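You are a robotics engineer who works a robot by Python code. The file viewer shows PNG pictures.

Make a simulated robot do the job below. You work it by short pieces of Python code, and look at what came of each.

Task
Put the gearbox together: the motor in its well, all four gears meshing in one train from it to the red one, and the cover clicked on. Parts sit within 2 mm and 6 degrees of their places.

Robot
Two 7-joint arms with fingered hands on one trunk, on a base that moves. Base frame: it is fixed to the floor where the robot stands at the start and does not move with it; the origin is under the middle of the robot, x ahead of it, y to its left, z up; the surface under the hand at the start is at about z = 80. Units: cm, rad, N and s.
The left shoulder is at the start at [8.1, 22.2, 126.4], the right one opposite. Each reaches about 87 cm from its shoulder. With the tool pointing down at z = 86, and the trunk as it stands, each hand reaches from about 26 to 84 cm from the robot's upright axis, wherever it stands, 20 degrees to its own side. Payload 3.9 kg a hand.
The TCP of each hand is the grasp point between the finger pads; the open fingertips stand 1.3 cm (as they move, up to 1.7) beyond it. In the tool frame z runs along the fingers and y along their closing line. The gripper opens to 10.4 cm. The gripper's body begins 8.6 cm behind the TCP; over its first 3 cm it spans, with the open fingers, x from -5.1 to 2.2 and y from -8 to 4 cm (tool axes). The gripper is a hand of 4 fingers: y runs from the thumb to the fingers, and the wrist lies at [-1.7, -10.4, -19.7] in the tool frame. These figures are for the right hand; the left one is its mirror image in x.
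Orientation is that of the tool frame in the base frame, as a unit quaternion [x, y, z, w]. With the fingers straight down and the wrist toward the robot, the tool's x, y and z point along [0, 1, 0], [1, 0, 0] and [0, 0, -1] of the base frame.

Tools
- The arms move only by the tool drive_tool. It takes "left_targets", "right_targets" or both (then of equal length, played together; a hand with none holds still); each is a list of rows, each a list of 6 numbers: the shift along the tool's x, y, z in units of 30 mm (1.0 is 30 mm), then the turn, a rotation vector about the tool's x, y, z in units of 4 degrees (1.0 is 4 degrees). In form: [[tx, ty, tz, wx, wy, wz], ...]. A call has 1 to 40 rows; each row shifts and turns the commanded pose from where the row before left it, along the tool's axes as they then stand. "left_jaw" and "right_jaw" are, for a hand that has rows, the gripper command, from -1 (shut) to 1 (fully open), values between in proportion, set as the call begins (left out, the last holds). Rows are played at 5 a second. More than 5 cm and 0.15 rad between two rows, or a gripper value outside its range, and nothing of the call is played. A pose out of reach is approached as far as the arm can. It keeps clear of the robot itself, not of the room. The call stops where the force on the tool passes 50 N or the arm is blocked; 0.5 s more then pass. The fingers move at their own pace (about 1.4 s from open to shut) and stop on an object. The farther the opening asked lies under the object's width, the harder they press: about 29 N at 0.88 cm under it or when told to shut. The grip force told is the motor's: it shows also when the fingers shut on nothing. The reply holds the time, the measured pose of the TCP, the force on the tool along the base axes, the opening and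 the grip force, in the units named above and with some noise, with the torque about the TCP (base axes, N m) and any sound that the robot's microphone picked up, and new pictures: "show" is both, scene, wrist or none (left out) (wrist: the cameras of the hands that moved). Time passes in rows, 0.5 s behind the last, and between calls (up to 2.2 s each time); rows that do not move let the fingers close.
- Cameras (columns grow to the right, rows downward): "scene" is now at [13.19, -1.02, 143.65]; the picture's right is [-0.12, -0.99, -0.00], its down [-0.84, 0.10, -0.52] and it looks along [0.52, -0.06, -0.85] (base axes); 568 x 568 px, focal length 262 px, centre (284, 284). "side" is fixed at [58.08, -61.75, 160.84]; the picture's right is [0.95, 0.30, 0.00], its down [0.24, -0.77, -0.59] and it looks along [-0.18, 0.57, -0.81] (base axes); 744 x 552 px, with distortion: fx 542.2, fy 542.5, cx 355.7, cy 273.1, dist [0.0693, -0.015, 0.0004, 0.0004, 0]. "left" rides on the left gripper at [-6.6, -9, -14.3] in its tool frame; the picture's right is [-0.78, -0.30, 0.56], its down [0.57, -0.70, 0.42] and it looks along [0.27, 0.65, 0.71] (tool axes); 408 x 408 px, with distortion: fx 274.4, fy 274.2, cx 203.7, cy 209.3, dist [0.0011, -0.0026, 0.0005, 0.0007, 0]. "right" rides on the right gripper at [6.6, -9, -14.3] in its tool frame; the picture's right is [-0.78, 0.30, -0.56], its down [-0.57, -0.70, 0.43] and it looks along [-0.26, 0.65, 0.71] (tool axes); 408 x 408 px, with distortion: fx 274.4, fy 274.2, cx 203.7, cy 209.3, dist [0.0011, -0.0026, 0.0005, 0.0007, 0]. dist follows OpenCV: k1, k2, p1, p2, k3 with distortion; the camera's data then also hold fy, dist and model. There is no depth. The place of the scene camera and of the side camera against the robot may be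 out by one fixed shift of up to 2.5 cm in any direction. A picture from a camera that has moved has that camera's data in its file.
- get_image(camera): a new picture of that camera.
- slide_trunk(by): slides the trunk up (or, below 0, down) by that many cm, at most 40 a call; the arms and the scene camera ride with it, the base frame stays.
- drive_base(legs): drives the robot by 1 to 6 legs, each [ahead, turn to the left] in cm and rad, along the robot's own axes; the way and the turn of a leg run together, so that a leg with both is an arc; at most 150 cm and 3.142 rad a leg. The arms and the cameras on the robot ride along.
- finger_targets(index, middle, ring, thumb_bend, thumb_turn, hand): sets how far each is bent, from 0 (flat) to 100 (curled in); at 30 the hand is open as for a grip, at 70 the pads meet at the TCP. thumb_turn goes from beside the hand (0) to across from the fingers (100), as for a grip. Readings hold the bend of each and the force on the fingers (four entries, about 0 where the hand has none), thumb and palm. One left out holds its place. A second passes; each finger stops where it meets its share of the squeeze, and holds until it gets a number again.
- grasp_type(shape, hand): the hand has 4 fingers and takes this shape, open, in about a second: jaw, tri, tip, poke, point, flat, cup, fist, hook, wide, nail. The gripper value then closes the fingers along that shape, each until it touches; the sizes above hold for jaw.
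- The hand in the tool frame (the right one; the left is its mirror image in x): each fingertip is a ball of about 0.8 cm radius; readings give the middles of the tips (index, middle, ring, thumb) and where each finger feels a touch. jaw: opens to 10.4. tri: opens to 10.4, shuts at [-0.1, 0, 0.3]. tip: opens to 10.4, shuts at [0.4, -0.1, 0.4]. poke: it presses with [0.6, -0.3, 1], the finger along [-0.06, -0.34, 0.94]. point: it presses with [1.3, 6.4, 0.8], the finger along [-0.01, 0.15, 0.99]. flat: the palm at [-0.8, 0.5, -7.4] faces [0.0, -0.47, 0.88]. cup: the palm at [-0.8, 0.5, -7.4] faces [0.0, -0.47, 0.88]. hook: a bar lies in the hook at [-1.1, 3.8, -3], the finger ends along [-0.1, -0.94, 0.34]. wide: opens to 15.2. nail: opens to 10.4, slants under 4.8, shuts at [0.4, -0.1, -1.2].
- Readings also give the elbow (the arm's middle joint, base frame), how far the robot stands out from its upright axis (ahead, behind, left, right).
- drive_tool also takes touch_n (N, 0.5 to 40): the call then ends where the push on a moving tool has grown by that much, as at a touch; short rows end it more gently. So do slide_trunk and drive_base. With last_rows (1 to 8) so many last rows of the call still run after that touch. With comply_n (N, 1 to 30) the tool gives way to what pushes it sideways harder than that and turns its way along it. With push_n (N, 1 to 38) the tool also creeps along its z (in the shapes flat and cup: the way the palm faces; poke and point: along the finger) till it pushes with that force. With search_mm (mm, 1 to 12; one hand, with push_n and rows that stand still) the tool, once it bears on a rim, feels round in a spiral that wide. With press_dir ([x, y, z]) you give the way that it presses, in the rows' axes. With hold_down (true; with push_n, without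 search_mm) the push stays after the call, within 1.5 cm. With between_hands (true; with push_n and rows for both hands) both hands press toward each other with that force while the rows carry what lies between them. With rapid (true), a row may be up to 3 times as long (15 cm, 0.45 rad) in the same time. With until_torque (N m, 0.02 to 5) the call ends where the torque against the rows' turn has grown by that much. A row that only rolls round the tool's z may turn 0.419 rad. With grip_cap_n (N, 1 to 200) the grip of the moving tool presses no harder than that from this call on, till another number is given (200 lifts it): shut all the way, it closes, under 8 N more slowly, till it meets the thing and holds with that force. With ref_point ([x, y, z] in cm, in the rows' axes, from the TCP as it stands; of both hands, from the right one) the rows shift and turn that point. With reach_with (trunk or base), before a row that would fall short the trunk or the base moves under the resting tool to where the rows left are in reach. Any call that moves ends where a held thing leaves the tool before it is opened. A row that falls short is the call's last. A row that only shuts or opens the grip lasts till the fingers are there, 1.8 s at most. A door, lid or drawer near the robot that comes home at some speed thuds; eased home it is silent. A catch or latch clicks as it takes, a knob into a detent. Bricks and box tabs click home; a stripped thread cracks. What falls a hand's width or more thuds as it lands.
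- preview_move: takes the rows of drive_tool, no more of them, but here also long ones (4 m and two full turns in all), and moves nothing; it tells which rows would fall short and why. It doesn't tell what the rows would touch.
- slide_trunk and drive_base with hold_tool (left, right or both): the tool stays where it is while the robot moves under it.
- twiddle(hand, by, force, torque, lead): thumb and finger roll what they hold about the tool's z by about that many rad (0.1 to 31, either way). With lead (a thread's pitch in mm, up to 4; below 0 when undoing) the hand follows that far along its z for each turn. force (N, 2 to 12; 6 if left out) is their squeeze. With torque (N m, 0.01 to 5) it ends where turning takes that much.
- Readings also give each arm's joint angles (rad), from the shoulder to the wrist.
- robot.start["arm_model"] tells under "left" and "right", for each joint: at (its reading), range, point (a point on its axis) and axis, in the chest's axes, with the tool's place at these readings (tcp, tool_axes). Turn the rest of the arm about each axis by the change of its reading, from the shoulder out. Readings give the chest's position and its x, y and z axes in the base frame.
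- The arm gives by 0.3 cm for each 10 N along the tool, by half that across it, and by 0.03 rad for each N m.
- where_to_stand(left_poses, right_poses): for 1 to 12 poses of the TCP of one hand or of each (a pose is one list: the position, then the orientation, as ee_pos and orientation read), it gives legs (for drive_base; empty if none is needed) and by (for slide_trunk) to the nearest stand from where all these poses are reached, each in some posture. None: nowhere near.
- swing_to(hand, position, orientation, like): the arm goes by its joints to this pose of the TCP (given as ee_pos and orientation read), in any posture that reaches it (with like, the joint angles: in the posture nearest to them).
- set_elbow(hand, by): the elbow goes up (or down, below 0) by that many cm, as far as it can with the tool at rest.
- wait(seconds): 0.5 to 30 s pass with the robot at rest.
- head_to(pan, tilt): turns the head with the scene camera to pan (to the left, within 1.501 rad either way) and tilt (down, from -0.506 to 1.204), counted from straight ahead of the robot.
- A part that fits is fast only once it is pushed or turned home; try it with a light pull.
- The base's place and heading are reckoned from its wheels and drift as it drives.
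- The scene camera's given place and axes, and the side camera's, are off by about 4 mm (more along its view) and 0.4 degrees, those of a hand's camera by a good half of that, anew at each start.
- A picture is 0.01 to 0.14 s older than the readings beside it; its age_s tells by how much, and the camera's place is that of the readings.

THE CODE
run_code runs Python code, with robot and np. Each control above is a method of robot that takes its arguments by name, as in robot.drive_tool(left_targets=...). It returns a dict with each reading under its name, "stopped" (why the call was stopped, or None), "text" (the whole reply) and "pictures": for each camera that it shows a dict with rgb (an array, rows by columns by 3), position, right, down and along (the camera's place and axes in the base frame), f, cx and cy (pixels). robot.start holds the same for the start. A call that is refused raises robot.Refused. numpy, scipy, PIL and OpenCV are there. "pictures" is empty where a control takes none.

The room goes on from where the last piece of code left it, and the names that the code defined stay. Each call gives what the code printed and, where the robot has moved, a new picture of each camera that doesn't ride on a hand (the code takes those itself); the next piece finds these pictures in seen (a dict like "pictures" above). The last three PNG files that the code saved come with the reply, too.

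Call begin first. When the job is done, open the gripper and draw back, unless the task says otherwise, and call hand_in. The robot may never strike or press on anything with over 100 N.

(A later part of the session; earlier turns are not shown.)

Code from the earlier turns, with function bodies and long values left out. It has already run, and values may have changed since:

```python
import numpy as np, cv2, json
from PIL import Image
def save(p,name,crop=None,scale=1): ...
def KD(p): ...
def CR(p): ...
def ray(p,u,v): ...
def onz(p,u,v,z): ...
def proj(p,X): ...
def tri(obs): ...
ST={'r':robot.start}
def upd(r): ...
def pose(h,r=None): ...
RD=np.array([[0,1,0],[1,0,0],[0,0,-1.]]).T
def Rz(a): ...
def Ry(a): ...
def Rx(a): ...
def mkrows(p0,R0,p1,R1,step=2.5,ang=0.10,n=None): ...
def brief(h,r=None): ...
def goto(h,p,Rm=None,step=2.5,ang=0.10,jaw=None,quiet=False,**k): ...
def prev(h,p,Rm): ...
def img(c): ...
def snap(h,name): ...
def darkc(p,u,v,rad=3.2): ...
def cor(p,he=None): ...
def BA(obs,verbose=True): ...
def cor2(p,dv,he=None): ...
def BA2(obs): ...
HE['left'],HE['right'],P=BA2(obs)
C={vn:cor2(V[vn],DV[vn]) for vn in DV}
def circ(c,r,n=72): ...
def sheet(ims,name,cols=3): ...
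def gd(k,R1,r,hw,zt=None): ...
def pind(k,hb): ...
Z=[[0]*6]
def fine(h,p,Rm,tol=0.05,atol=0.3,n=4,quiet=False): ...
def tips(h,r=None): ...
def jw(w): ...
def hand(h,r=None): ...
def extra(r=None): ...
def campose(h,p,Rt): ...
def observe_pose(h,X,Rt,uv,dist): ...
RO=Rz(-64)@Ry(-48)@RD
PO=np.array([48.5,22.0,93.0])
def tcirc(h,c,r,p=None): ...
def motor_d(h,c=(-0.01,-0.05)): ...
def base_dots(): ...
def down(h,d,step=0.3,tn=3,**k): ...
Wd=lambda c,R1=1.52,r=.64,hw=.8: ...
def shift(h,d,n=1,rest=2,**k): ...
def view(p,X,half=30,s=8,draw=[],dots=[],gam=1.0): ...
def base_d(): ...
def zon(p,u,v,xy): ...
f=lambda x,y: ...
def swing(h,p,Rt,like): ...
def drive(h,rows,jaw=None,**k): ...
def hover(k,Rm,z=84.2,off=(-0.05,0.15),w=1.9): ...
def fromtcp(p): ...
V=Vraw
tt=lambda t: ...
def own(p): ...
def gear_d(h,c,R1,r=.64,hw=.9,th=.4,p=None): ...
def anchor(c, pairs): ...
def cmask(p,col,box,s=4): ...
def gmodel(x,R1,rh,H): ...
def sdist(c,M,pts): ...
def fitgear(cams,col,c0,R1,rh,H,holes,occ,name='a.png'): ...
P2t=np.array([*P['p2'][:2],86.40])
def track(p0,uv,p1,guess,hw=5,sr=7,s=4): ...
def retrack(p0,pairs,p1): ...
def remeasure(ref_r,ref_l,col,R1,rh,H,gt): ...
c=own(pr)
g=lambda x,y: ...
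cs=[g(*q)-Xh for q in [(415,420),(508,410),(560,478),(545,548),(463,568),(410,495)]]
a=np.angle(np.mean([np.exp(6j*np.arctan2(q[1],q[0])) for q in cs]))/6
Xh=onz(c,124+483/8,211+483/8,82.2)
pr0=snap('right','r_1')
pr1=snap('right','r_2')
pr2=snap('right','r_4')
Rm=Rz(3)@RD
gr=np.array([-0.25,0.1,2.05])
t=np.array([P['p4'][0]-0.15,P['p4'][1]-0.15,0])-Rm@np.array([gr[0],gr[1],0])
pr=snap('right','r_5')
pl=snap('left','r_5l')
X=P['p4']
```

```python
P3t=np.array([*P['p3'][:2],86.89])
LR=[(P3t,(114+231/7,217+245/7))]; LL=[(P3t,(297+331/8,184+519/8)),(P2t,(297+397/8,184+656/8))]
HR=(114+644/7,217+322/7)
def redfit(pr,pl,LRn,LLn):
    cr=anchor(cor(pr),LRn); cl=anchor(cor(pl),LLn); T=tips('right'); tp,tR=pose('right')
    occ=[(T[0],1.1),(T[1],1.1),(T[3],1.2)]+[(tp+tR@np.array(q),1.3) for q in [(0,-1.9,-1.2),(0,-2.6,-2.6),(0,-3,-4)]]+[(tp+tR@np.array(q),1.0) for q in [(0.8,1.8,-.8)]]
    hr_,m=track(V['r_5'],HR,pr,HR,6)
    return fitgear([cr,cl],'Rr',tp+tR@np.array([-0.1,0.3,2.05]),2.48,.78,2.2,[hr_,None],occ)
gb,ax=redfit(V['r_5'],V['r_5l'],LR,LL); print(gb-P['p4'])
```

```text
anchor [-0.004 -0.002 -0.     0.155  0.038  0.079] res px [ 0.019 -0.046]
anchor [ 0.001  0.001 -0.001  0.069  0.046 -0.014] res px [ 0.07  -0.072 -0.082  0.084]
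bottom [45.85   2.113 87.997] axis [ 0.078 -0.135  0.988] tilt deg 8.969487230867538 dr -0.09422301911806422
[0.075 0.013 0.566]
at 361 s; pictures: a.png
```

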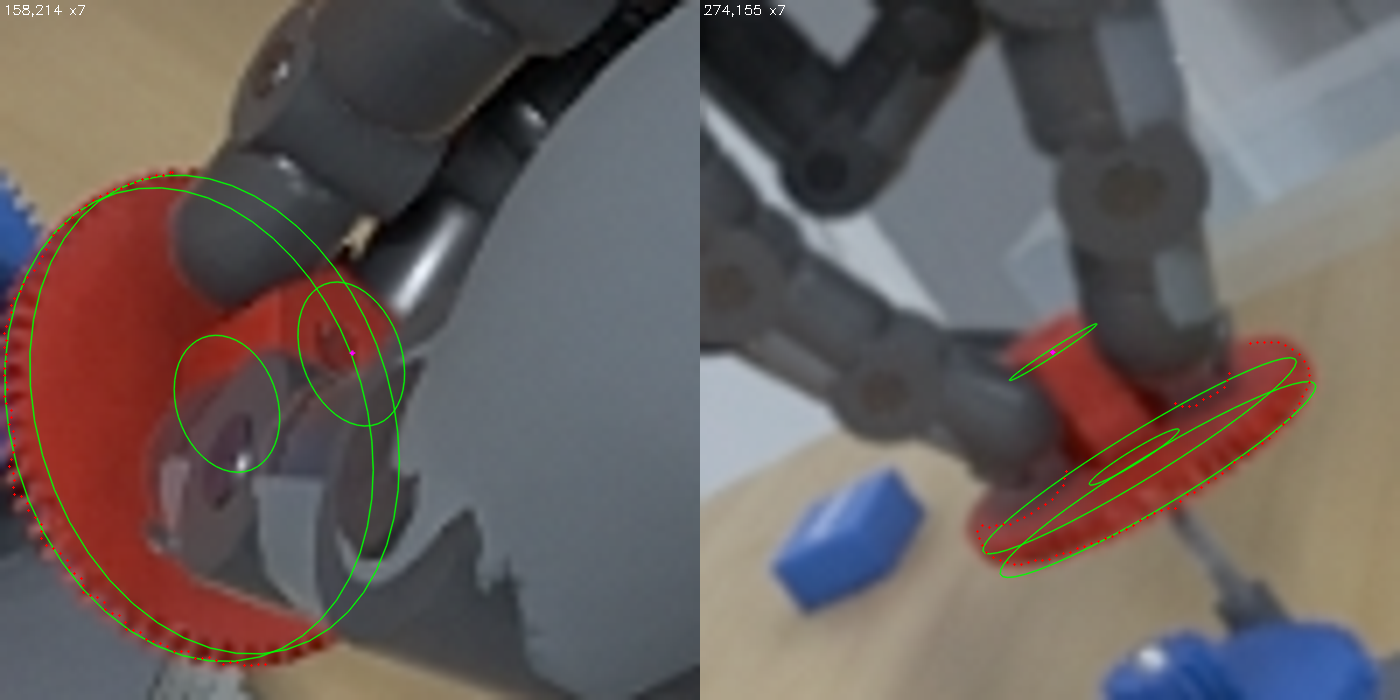

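```python
_cmask=cmask
def cmask(p,col,box,s=4):
    if col!='Rr': return _cmask(p,col,box,s)
    x0,y0,x1,y1=box; a=np.array(Image.fromarray(np.asarray(p['rgb']).astype(np.uint8)).crop(box).resize(((x1-x0)*s,(y1-y0)*s),Image.BICUBIC)).astype(float)+3
    R_,G_,B_=a[...,0],a[...,1],a[...,2]
    m=((R_-G_)/R_>0.42)|(((R_-G_)/R_>0.25)&(B_/G_>0.92))
    m=cv2.morphologyEx(m.astype(np.uint8),cv2.MORPH_CLOSE,cv2.getStructuringElement(cv2.MORPH_ELLIPSE,(11,11)))
    cs,_=cv2.findContours(m,cv2.RETR_EXTERNAL,cv2.CHAIN_APPROX_NONE); cc=max(cs,key=cv2.contourArea)[:,0,:]
    return ((cc+0.5)/s+[x0,y0])[::4]
def redfit(pr,pl,LRn,LLn,hl=None):
    cr=anchor(cor(pr),LRn); cl=anchor(cor(pl),LLn); T=tips('right'); tp,tR=pose('right')
    occ=[(T[0],1.25),(T[1],1.25),(T[3],1.35)]+[(tp+tR@np.array(q),1.3) for q in [(0,-1.9,-1.2),(0,-2.6,-2.6),(0,-3,-4)]]+[(tp+tR@np.array(q),1.0) for q in [(0.8,1.8,-.8)]]
    hr_,m=track(V['r_5'],HR,pr,HR,6)
    return fitgear([cr,cl],'Rr',tp+tR@np.array([-0.1,0.3,2.15]),2.48,.78,2.2,[hr_,hl],occ),cr,cl
HL=(297+215/8,184+153/8)
(gb,ax),cr,cl=redfit(V['r_5'],V['r_5l'],LR,LL,HL); print(gb-P['p4']); print(tri([(cr,*HR),(cl,*HL)]))
```

```text
anchor [-0.004 -0.002 -0.     0.155  0.038  0.079] res px [ 0.019 -0.046]
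anchor [ 0.001  0.001 -0.001  0.069  0.046 -0.014] res px [ 0.07  -0.072 -0.082  0.084]
bottom [45.757  2.131 88.274] axis [ 0.023 -0.007  1.   ] tilt deg 1.4078432731555033 dr -0.06825130321177479
[-0.018  0.032  0.844]
(array([45.805,  2.142, 90.467]), [array([ 0.013, -0.033]), array([ 0.025, -0.002])])
at 361 s; pictures: a.png
```

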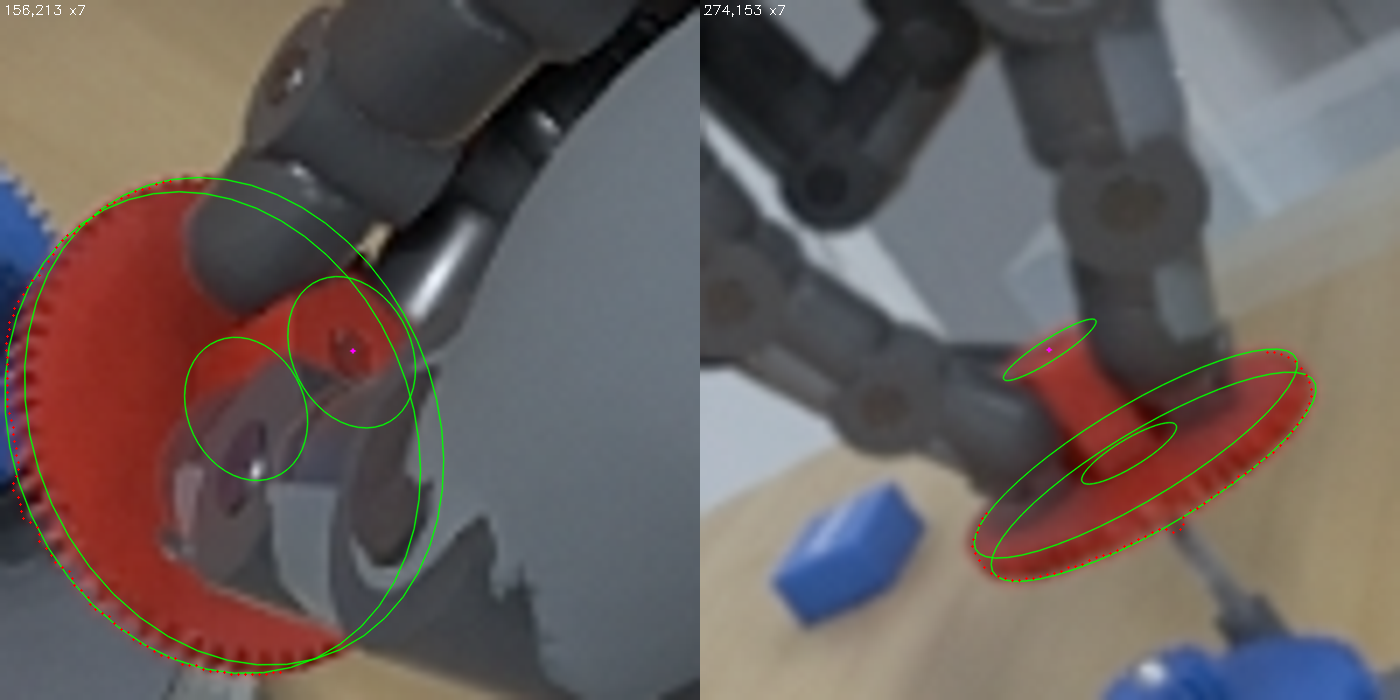

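```python
top0=gb+2.2*ax; tp0=pose('right')[0]
def red_re():
    pr=snap('right','t1'); pl=snap('left','t2'); LLn=retrack(V['r_5l'],LL,pl); cl=anchor(cor(pl),LLn)
    hl,m=track(V['r_5l'],HL,pl,proj(cl,top0+pose('right')[0]-tp0),7); print(hl,m)
    (gb,ax),_,_=redfit(pr,pl,retrack(V['r_5'],LR,pr),LLn,hl); print('off',gb-P['p4']); brief('right'); hand('right'); return gb-P['p4']
r=down('right',0.5,step=0.1,tn=1.8); e=red_re()
if np.hypot(*e[:2])<0.1:
    r=down('right',0.7,step=0.07,tn=1.8); e=red_re()
```

```text
right p [45.68  2.27 89.93] rpy [ 0.3 -0.5  2.8] F [-0.1, -1.0, 0.3] w 0.58 g 3.5 stop None t 361.9
  track [338.38 248.86] 1.0
  track [346.63 265.99] 1.0
anchor [ 0.001  0.001 -0.001  0.069  0.046 -0.014] res px [ 0.07  -0.072 -0.082  0.084]
(np.float64(326.0621347371955), np.float64(207.58093732500026)) 0.9624237418174744
  track [150.02 250.88] 0.94
anchor [-0.003  0.002 -0.001  0.05   0.161 -0.002] res px [-0.03  -0.037]
anchor [ 0.001  0.001 -0.001  0.069  0.046 -0.014] res px [ 0.07  -0.072 -0.082  0.084]
bottom [45.833  2.148 87.784] axis [ 0.025 -0.003  1.   ] tilt deg 1.4184069359800573 dr -0.0411588420721773
off [0.058 0.049 0.353]
right p [45.68  2.27 89.94] rpy [ 0.3 -0.5  2.8] F [0.4, 0.2, -0.5] w 0.58 g 4.6 stop None t 363.3
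  tips [[0.73, 0.92, 0.42], [-1.12, 1.22, 0.44], [-3.04, -0.42, -6.19], [-0.07, -1.25, 0.34]] ff [1.4, 3.0, 0.0, 0.1, 3.4, 0.0] w 0.58 g 4.6 meanF [-0.21, 0.1, 0.03] T [0.02, 0.02, -0.03]
right p [45.58  2.32 89.22] rpy [ 0.2 -0.3  2.8] F [-1.2, -0.3, -0.3] w 0.58 g 4.5 stop None t 365.7
  track [338.03 249.41] 0.94
  track [346.52 266.03] 0.99
anchor [-0.001  0.    -0.001  0.07   0.079 -0.01 ] res px [ 0.19  -0.315 -0.196  0.305]
(np.float64(329.7320425055155), np.float64(213.33440410898237)) 0.9352040886878967
  track [154.29 247.93] 0.94
anchor [-0.001  0.    -0.     0.032  0.051  0.009] res px [-0.007 -0.015]
anchor [-0.001  0.    -0.001  0.07   0.079 -0.01 ] res px [ 0.19  -0.315 -0.196  0.305]
bottom [45.767  2.152 87.141] axis [0.056 0.004 0.998] tilt deg 3.2441004001952893 dr -0.043435564057198346
off [-0.008  0.052 -0.289]
right p [45.58  2.32 89.23] rpy [ 0.2 -0.4  2.6] F [-0.3, 0.7, 0.6] w 0.58 g 4.2 stop None t 367.1
  tips [[0.73, 0.92, 0.42], [-1.12, 1.22, 0.44], [-3.04, -0.42, -6.19], [-0.07, -1.25, 0.34]] ff [1.2, 2.8, 0.0, 0.0, 3.8, 0.0] w 0.58 g 4.2 meanF [-0.71, 0.0, -0.37] T [0.0, 0.02, -0.03]
at 367 s; pictures: scene, side, a.png
```

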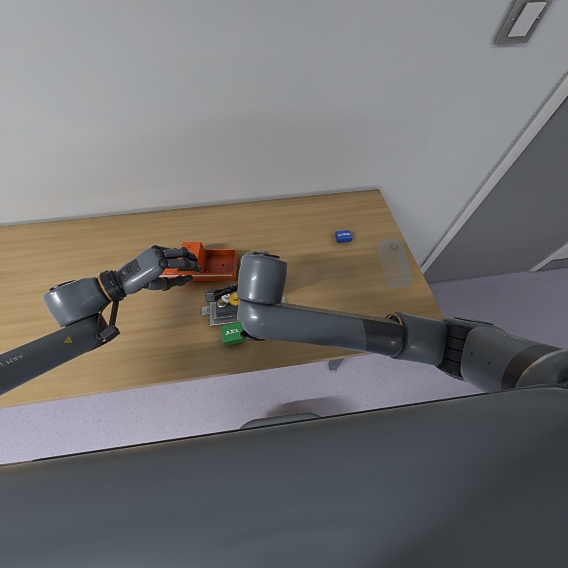

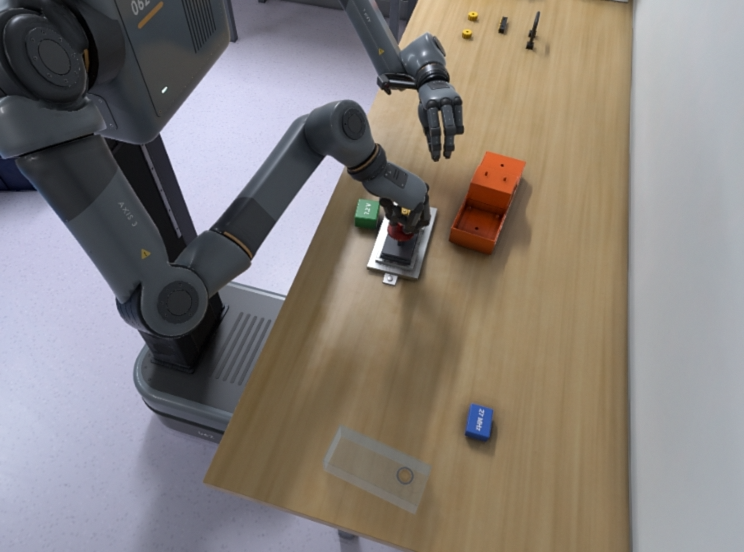

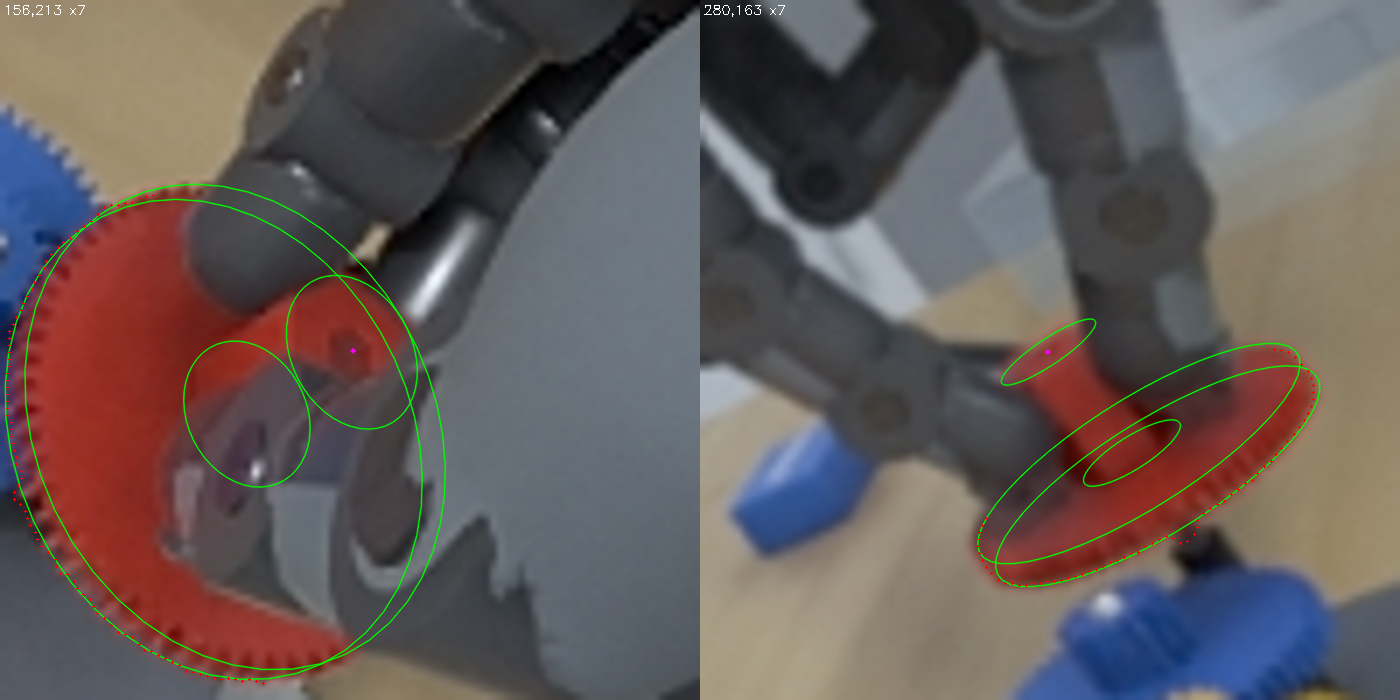

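```python
shift('right',[-0.07,0,-0.05],1)
r=down('right',1.4,step=0.07,tn=2); e=red_re()
sheet([view(own(V['t1']),X,50,7,gam=.8),view(cor(V['t2']),X,45,8,gam=.8)],'b.png',2)
```

```text
right p [45.42  2.33 89.08] rpy [ 0.1 -0.4  2.8] F [-0.3, 0.7, 0.4] w 0.58 g 4.0 stop None t 367.8
right p [45.64  2.42 88.04] rpy [ 0.1 -0.4  2.8] F [0.2, 0.0, 0.2] w 0.63 g 4.9 stop stopped in row 20 (right hand): the force on the tool changed by as much as was asked; the commanded pose now lies on the row's line, as far along as the tool got t 372.2
  track [338.03 249.39] 0.73
  track [346.52 266.01] 0.99
anchor [ 0.001  0.001 -0.001  0.065  0.038 -0.016] res px [-0.016  0.018]
(np.float64(336.8320884760202), np.float64(222.02801854616598)) 0.9127549529075623
  track [161.8  241.02] 0.95
anchor [-0.002  0.001 -0.     0.043  0.099  0.006] res px [-0.015 -0.024]
anchor [ 0.001  0.001 -0.001  0.065  0.038 -0.016] res px [-0.016  0.018]
bottom [45.754  2.081 85.979] axis [ 0.058 -0.017  0.998] tilt deg 3.491737406604628 dr -0.013217938504971953
off [-0.021 -0.018 -1.451]
right p [45.65  2.43 88.05] rpy [ 0.1 -0.4  2.8] F [-0.6, -0.8, 0.5] w 0.63 g 5.1 stop None t 373.6
  tips [[0.71, 0.87, 0.42], [-1.12, 1.22, 0.44], [-2.96, -0.52, -6.33], [-0.07, -1.25, 0.34]] ff [1.9, 3.4, 0.0, 0.1, 4.4, 0.0] w 0.63 g 5.1 meanF [-0.13, -0.28, 0.59] T [-0.04, 0.0, -0.01]
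at 374 s; pictures: scene, side, a.png, b.png
```

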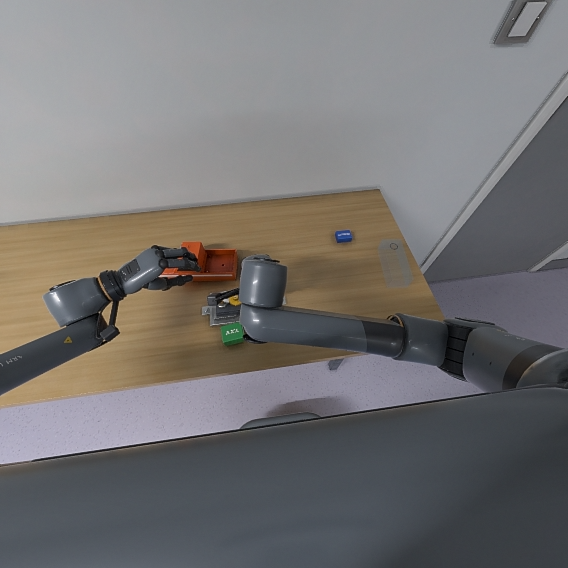

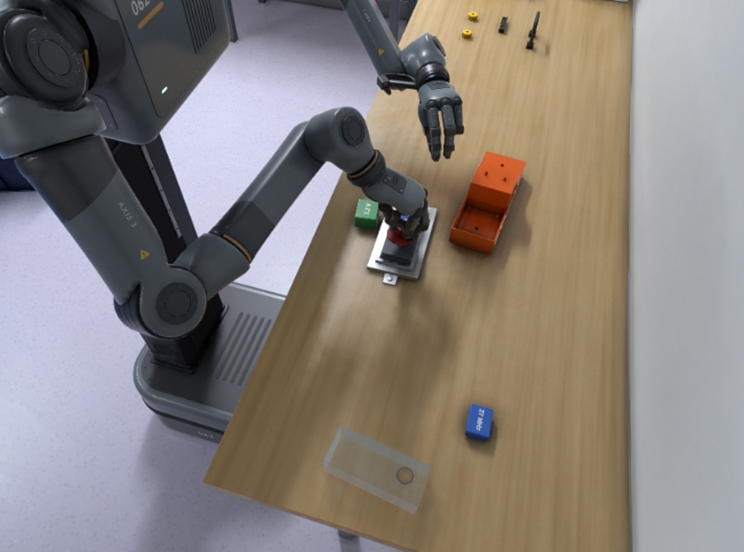

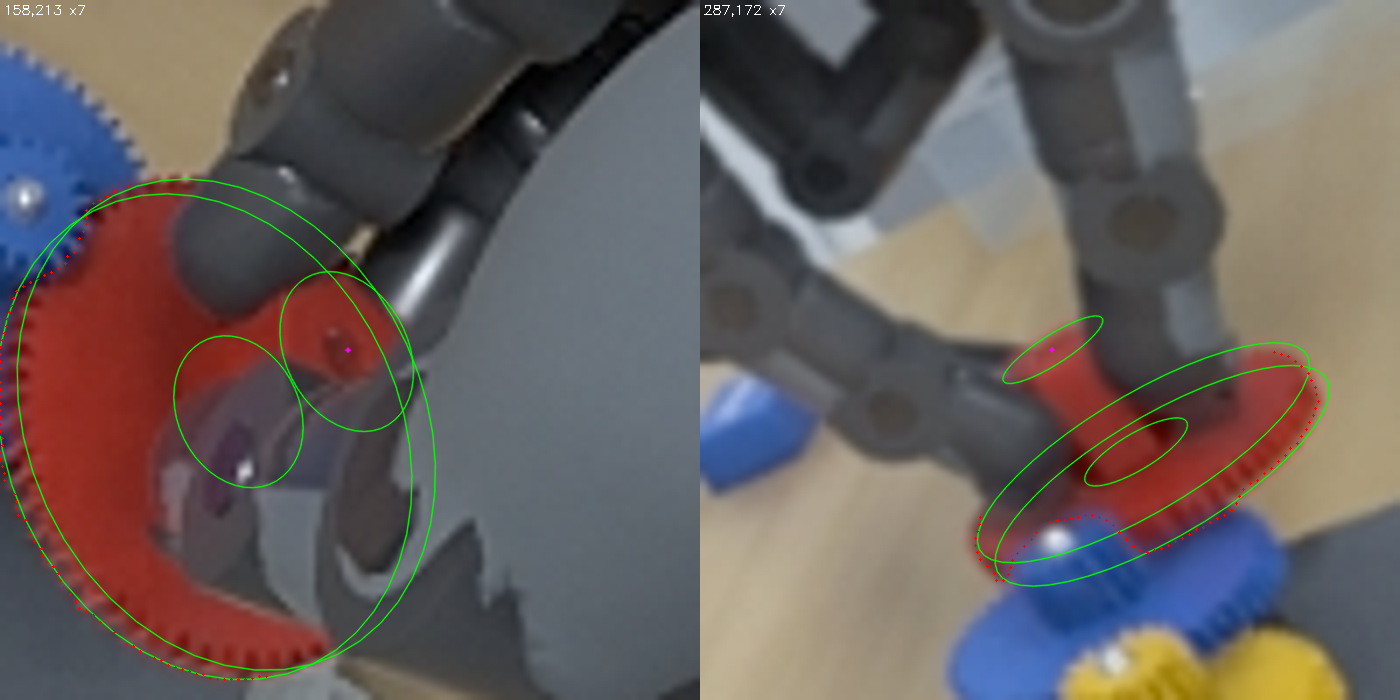

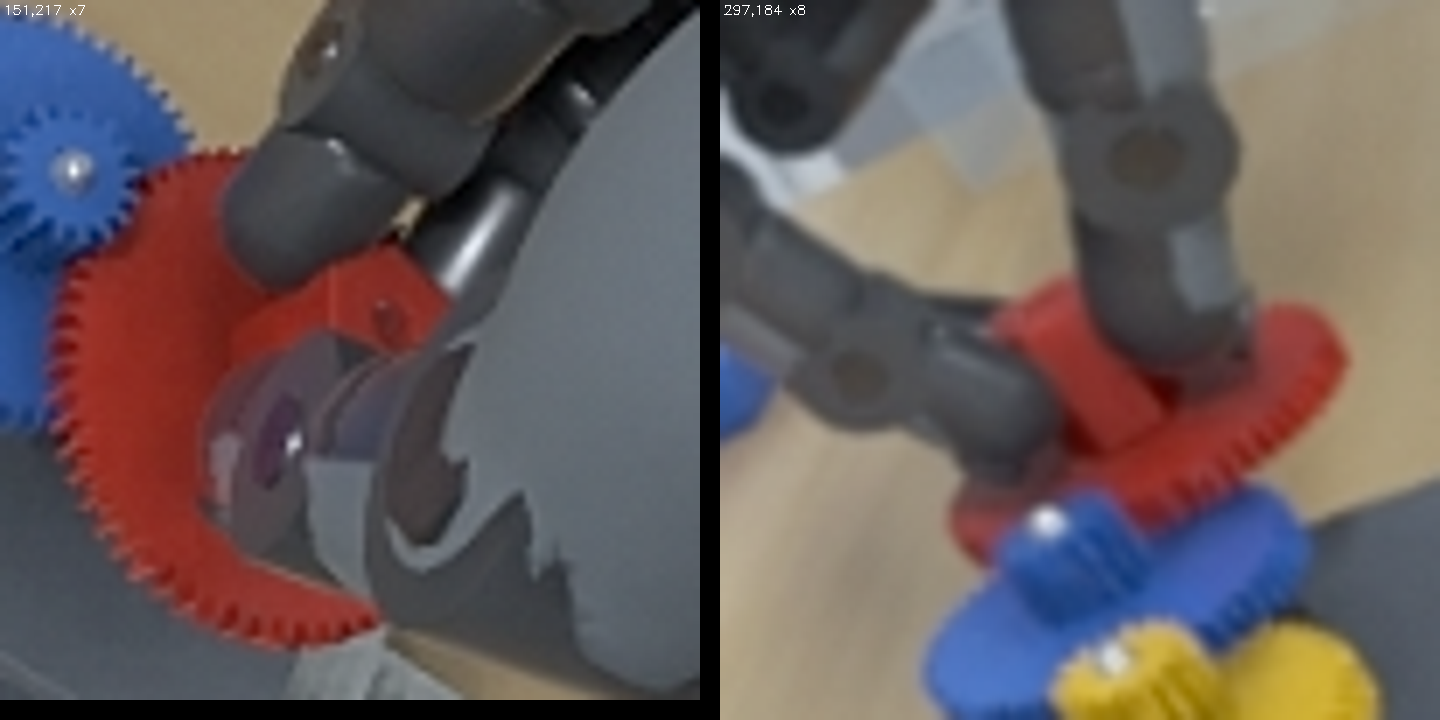

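```python
r=drive('right',Z*4,jw(2.4)); hand('right'); brief('right')
r=down('right',-2.5,step=0.4,tn=None); r=down('right',-1.5,step=1,tn=None)
goto('right',[47,-1,93],Rz(10)@RD,jaw=jw(5))
pr=snap('right','g1'); pl=snap('left','g1l')
sheet([view(own(pr),[45.5,6.5,85.5],90,7,gam=.9)],'a.png'); sheet([view(cor(pl),[45.5,6.5,85.5],70,7,gam=.9)],'b.png')
```

```text
tips [[0.94, 2.0, 0.38], [-1.08, 2.01, 0.44], [-3.02, -0.72, -5.36], [-0.02, -2.13, 0.28]] ff [0.0, 0.0, 0.0, 0.0, 0.0, 0.1] w 2.35 g 0.1 meanF [-0.17, -0.02, 0.11] T [0.01, 0.02, -0.01]
right p [45.66  2.43 88.03] rpy [ 0.1 -0.4  2.8] F [0.2, -0.3, 0.5] w 2.35 g 0.1 stop None t 375.4
right p [45.57  2.35 90.64] rpy [ 0.2 -0.4  2.6] F [0.4, -0.9, 0.1] w 2.35 g 0.1 stop None t 377.1
right p [45.48  2.29 92.15] rpy [ 0.2 -0.4  2.6] F [-0.9, 0.1, -0.1] w 2.35 g 0.1 stop None t 377.9
right p [47.07 -0.93 93.  ] rpy [ 0.2 -0.1 10. ] F [-0.3, 0.4, -0.3] w 4.81 g 0.0 stop None t 379.1
at 381 s; pictures: scene, side, a.png, b.png
```

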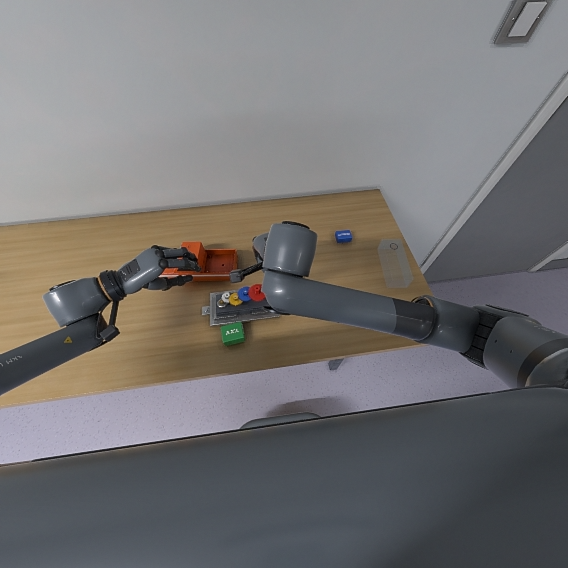

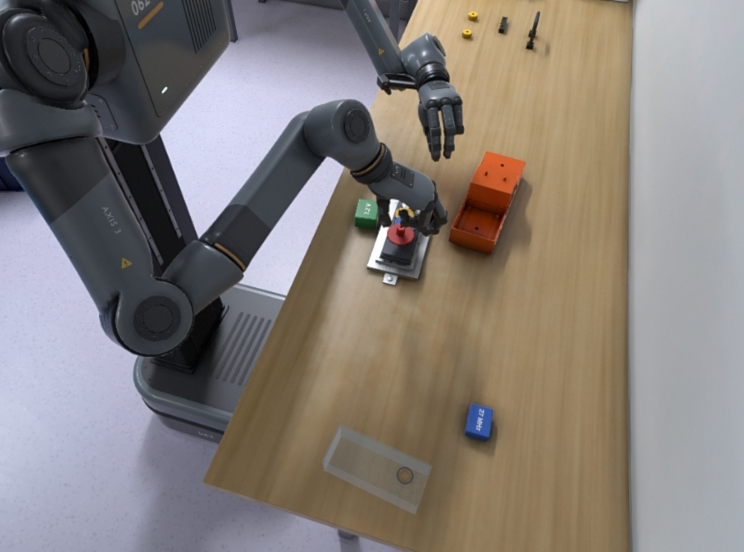

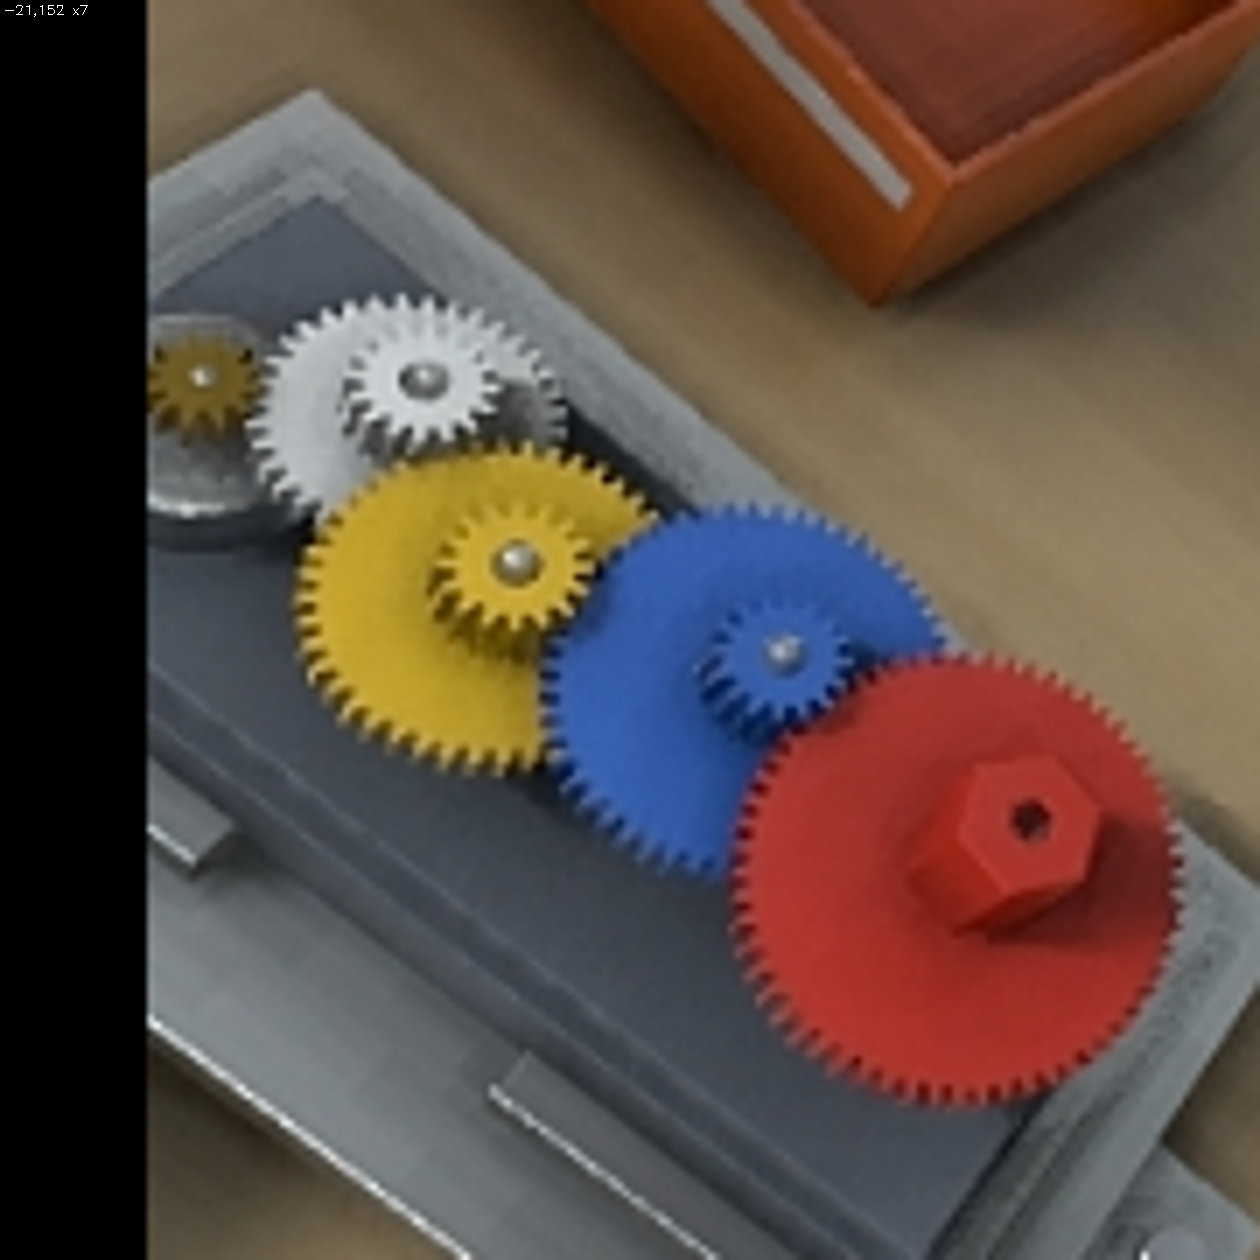

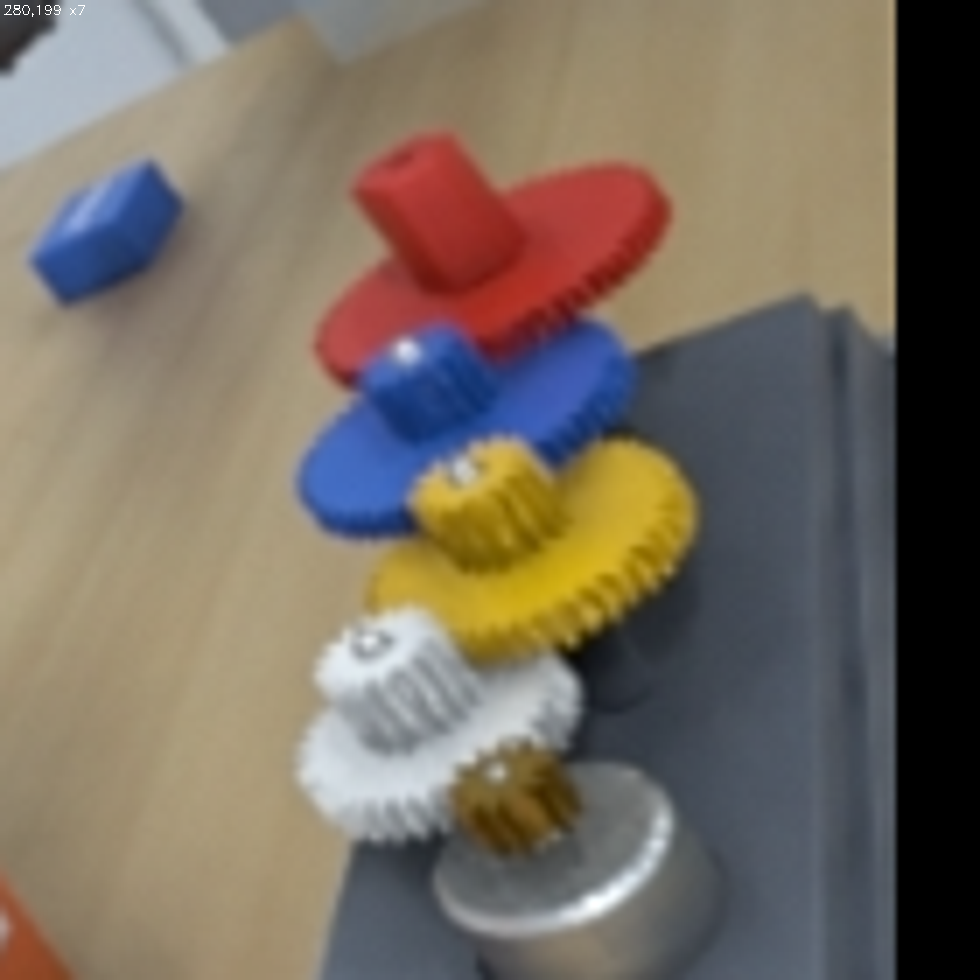

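```python
goto('left',PO,RO)
RF=Rz(15)@Ry(-55)@RD; PF=np.array([42.5,3.5,92.0])
print(prev('right',PF,RF))
goto('right',[46,0,95],Rz(10)@Ry(-25)@RD,jaw=jw(2)); goto('right',PF,RF); print(ST['r']['right_joint angles'],ST['r']['right_elbow'])
pr=snap('right','g2'); save(pr,'b.png',scale=2.5)
sheet([view(cor(pr),[45.5,6.5,85],90,7)],'a.png')
```

```text
left p [48.43 21.73 93.01] rpy [ -0.2 -47.7 -63.9] F [0.1, 0.4, 0.1] w 1.98 g 0.1 stop None t 381.7
every row is in reach
right fingertips at the last pose, as now bent (base frame): [[44.4, 4.9, 94.4], [44.9, 2.9, 94.4], [38.6, -0.8, 94.5], [40.9, 2.9, 89.0]]
right p [46.13 -0.2  95.02] rpy [ -0.2 -25.   10.3] F [-0.7, 0.1, 0.5] w 1.88 g 0.1 stop None t 383.9
right p [42.32  3.44 91.98] rpy [ -0.  -55.   14.9] F [0.0, 0.0, -0.2] w 1.88 g 0.1 stop None t 385.6
[0.267, 0.634, -1.407, 1.834, -1.384, -1.168, 1.936] [15.51, -36.76, 102.06]
at 386 s; pictures: scene, side, b.png, a.png
```

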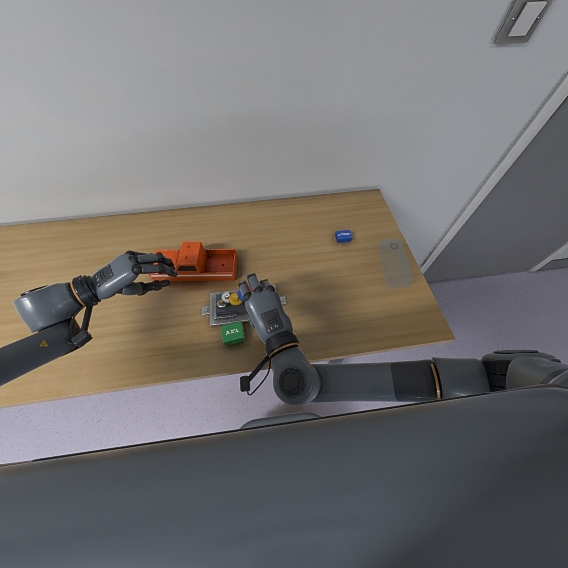

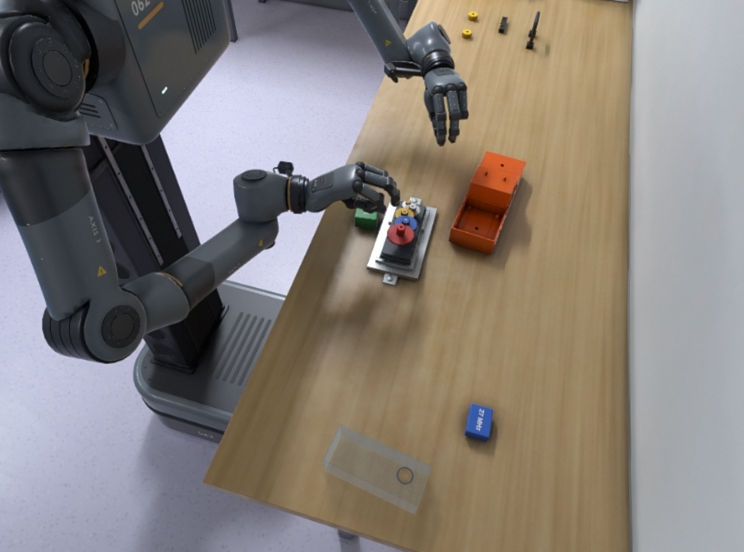

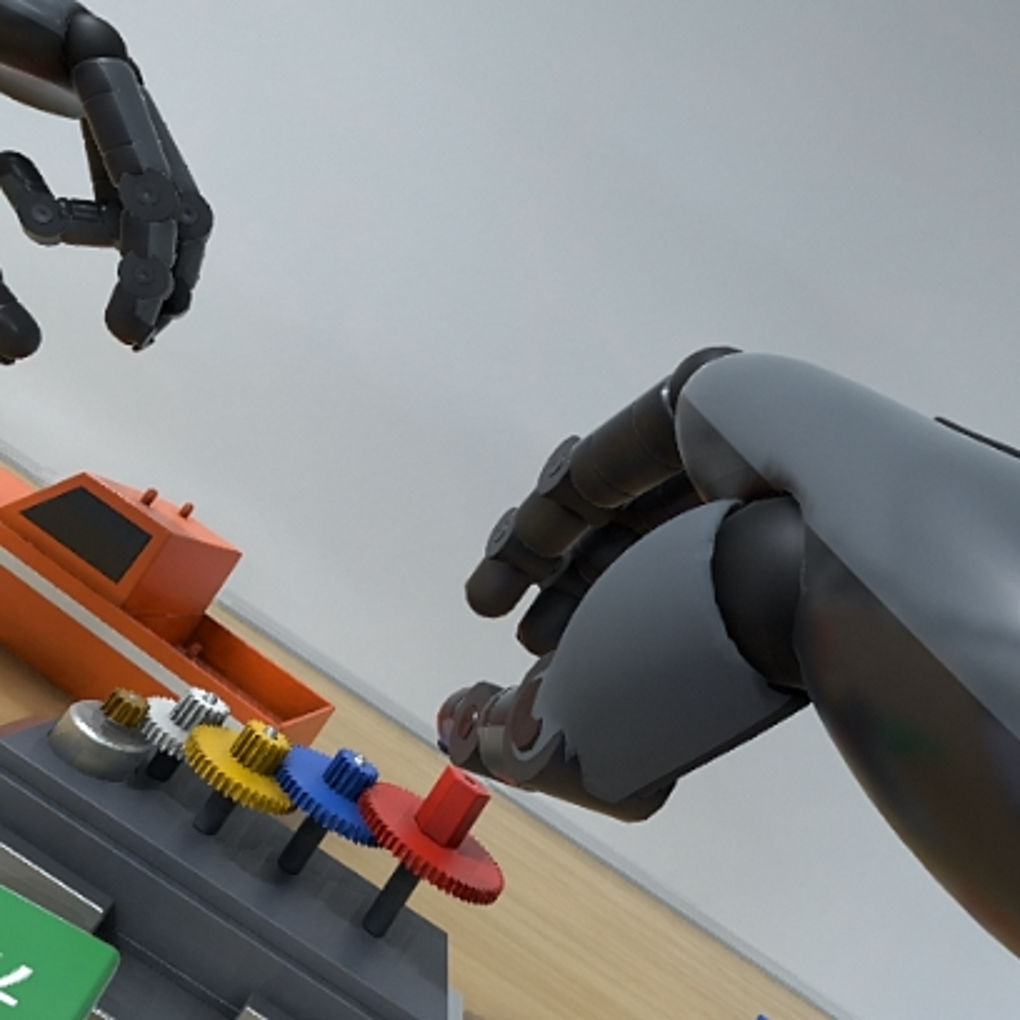

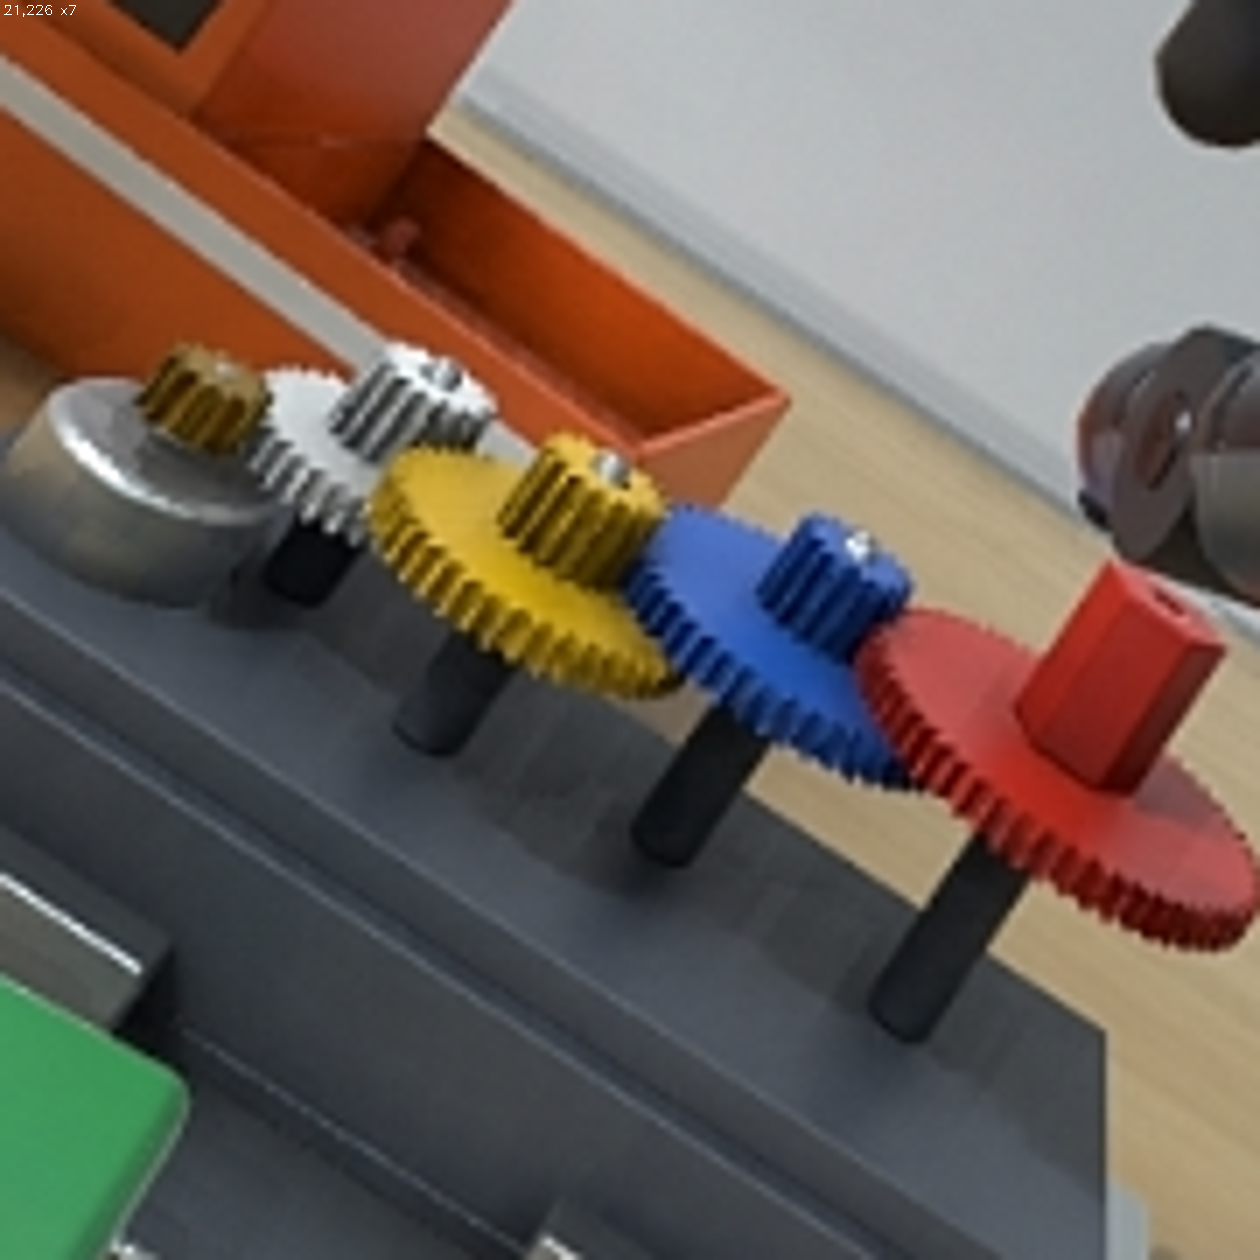

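```python
DK={'a2':dict(FL=(538,583),FR=(820,386),NR=(918,480),NL=(585,686)),'a3':dict(FR=(735,469),NR=(872,497),NL=(712,866)),'b1':dict(FL=(121,478),FR=(428,667),NR=(380,790)),'b2':dict(FL=(308,476),NL=(177,499),NR=(314,872)),'a1':dict(FL=(611,714),NL=(672,848),FR=(936,505))}
for k in('FL','FR','NR','NL'):
    q=np.array([onz(C[vn],d[k][0]/2.5,d[k][1]/2.5,83.12) for vn,d in DK.items() if k in d]); print(k,q.mean(0),q.std(0))
goto('right',[46,0,96],Rz(10)@Ry(-25)@RD); goto('right',[50,-25,96],Rz(20)@RD)
upd(robot.grasp_type(shape='jaw',hand='right'))
goto('right',[50,-41,93],Rz(10)@RD); p1_=snap('right','c1'); print(ST['r']['right_joint angles'])
goto('right',[53,-42,93],Rz(60)@RD); p2_=snap('right','c2'); print(ST['r']['right_joint angles'])
save(p1_,'a.png',scale=3); save(p2_,'b.png',scale=3)
```

```text
FL [48.13  13.118 83.12 ] [0.023 0.027 0.   ]
FR [48.348 -0.619 83.12 ] [0.089 0.048 0.   ]
NR [43.016 -0.692 83.12 ] [0.169 0.108 0.   ]
NL [42.885 12.994 83.12 ] [0.064 0.054 0.   ]
right p [45.93  0.15 95.82] rpy [ -0.2 -25.1   9.8] F [-0.5, 0.2, 0.1] w 1.88 g 0.0 stop None t 387.9
right p [ 50.31 -25.22  96.4 ] rpy [ 0.2 -0.  20. ] F [-0.2, -0.4, -0.1] w 1.88 g 0.0 stop None t 390.7
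right p [ 49.84 -40.76  92.7 ] rpy [ 0.   0.  10.2] F [0.0, -0.3, -0.6] w 10.25 g 0.0 stop None t 394.2
[0.082, 1.751, -0.675, 2.072, 0.918, -0.389, 0.745]
right p [ 53.12 -41.79  93.1 ] rpy [ 0.   0.  59.7] F [-0.4, 0.1, -0.6] w 10.25 g 0.2 stop None t 397.3
[0.422, 1.438, -0.614, 1.571, 2.044, -0.984, -1.08]
at 398 s; pictures: scene, side, a.png, b.png
```

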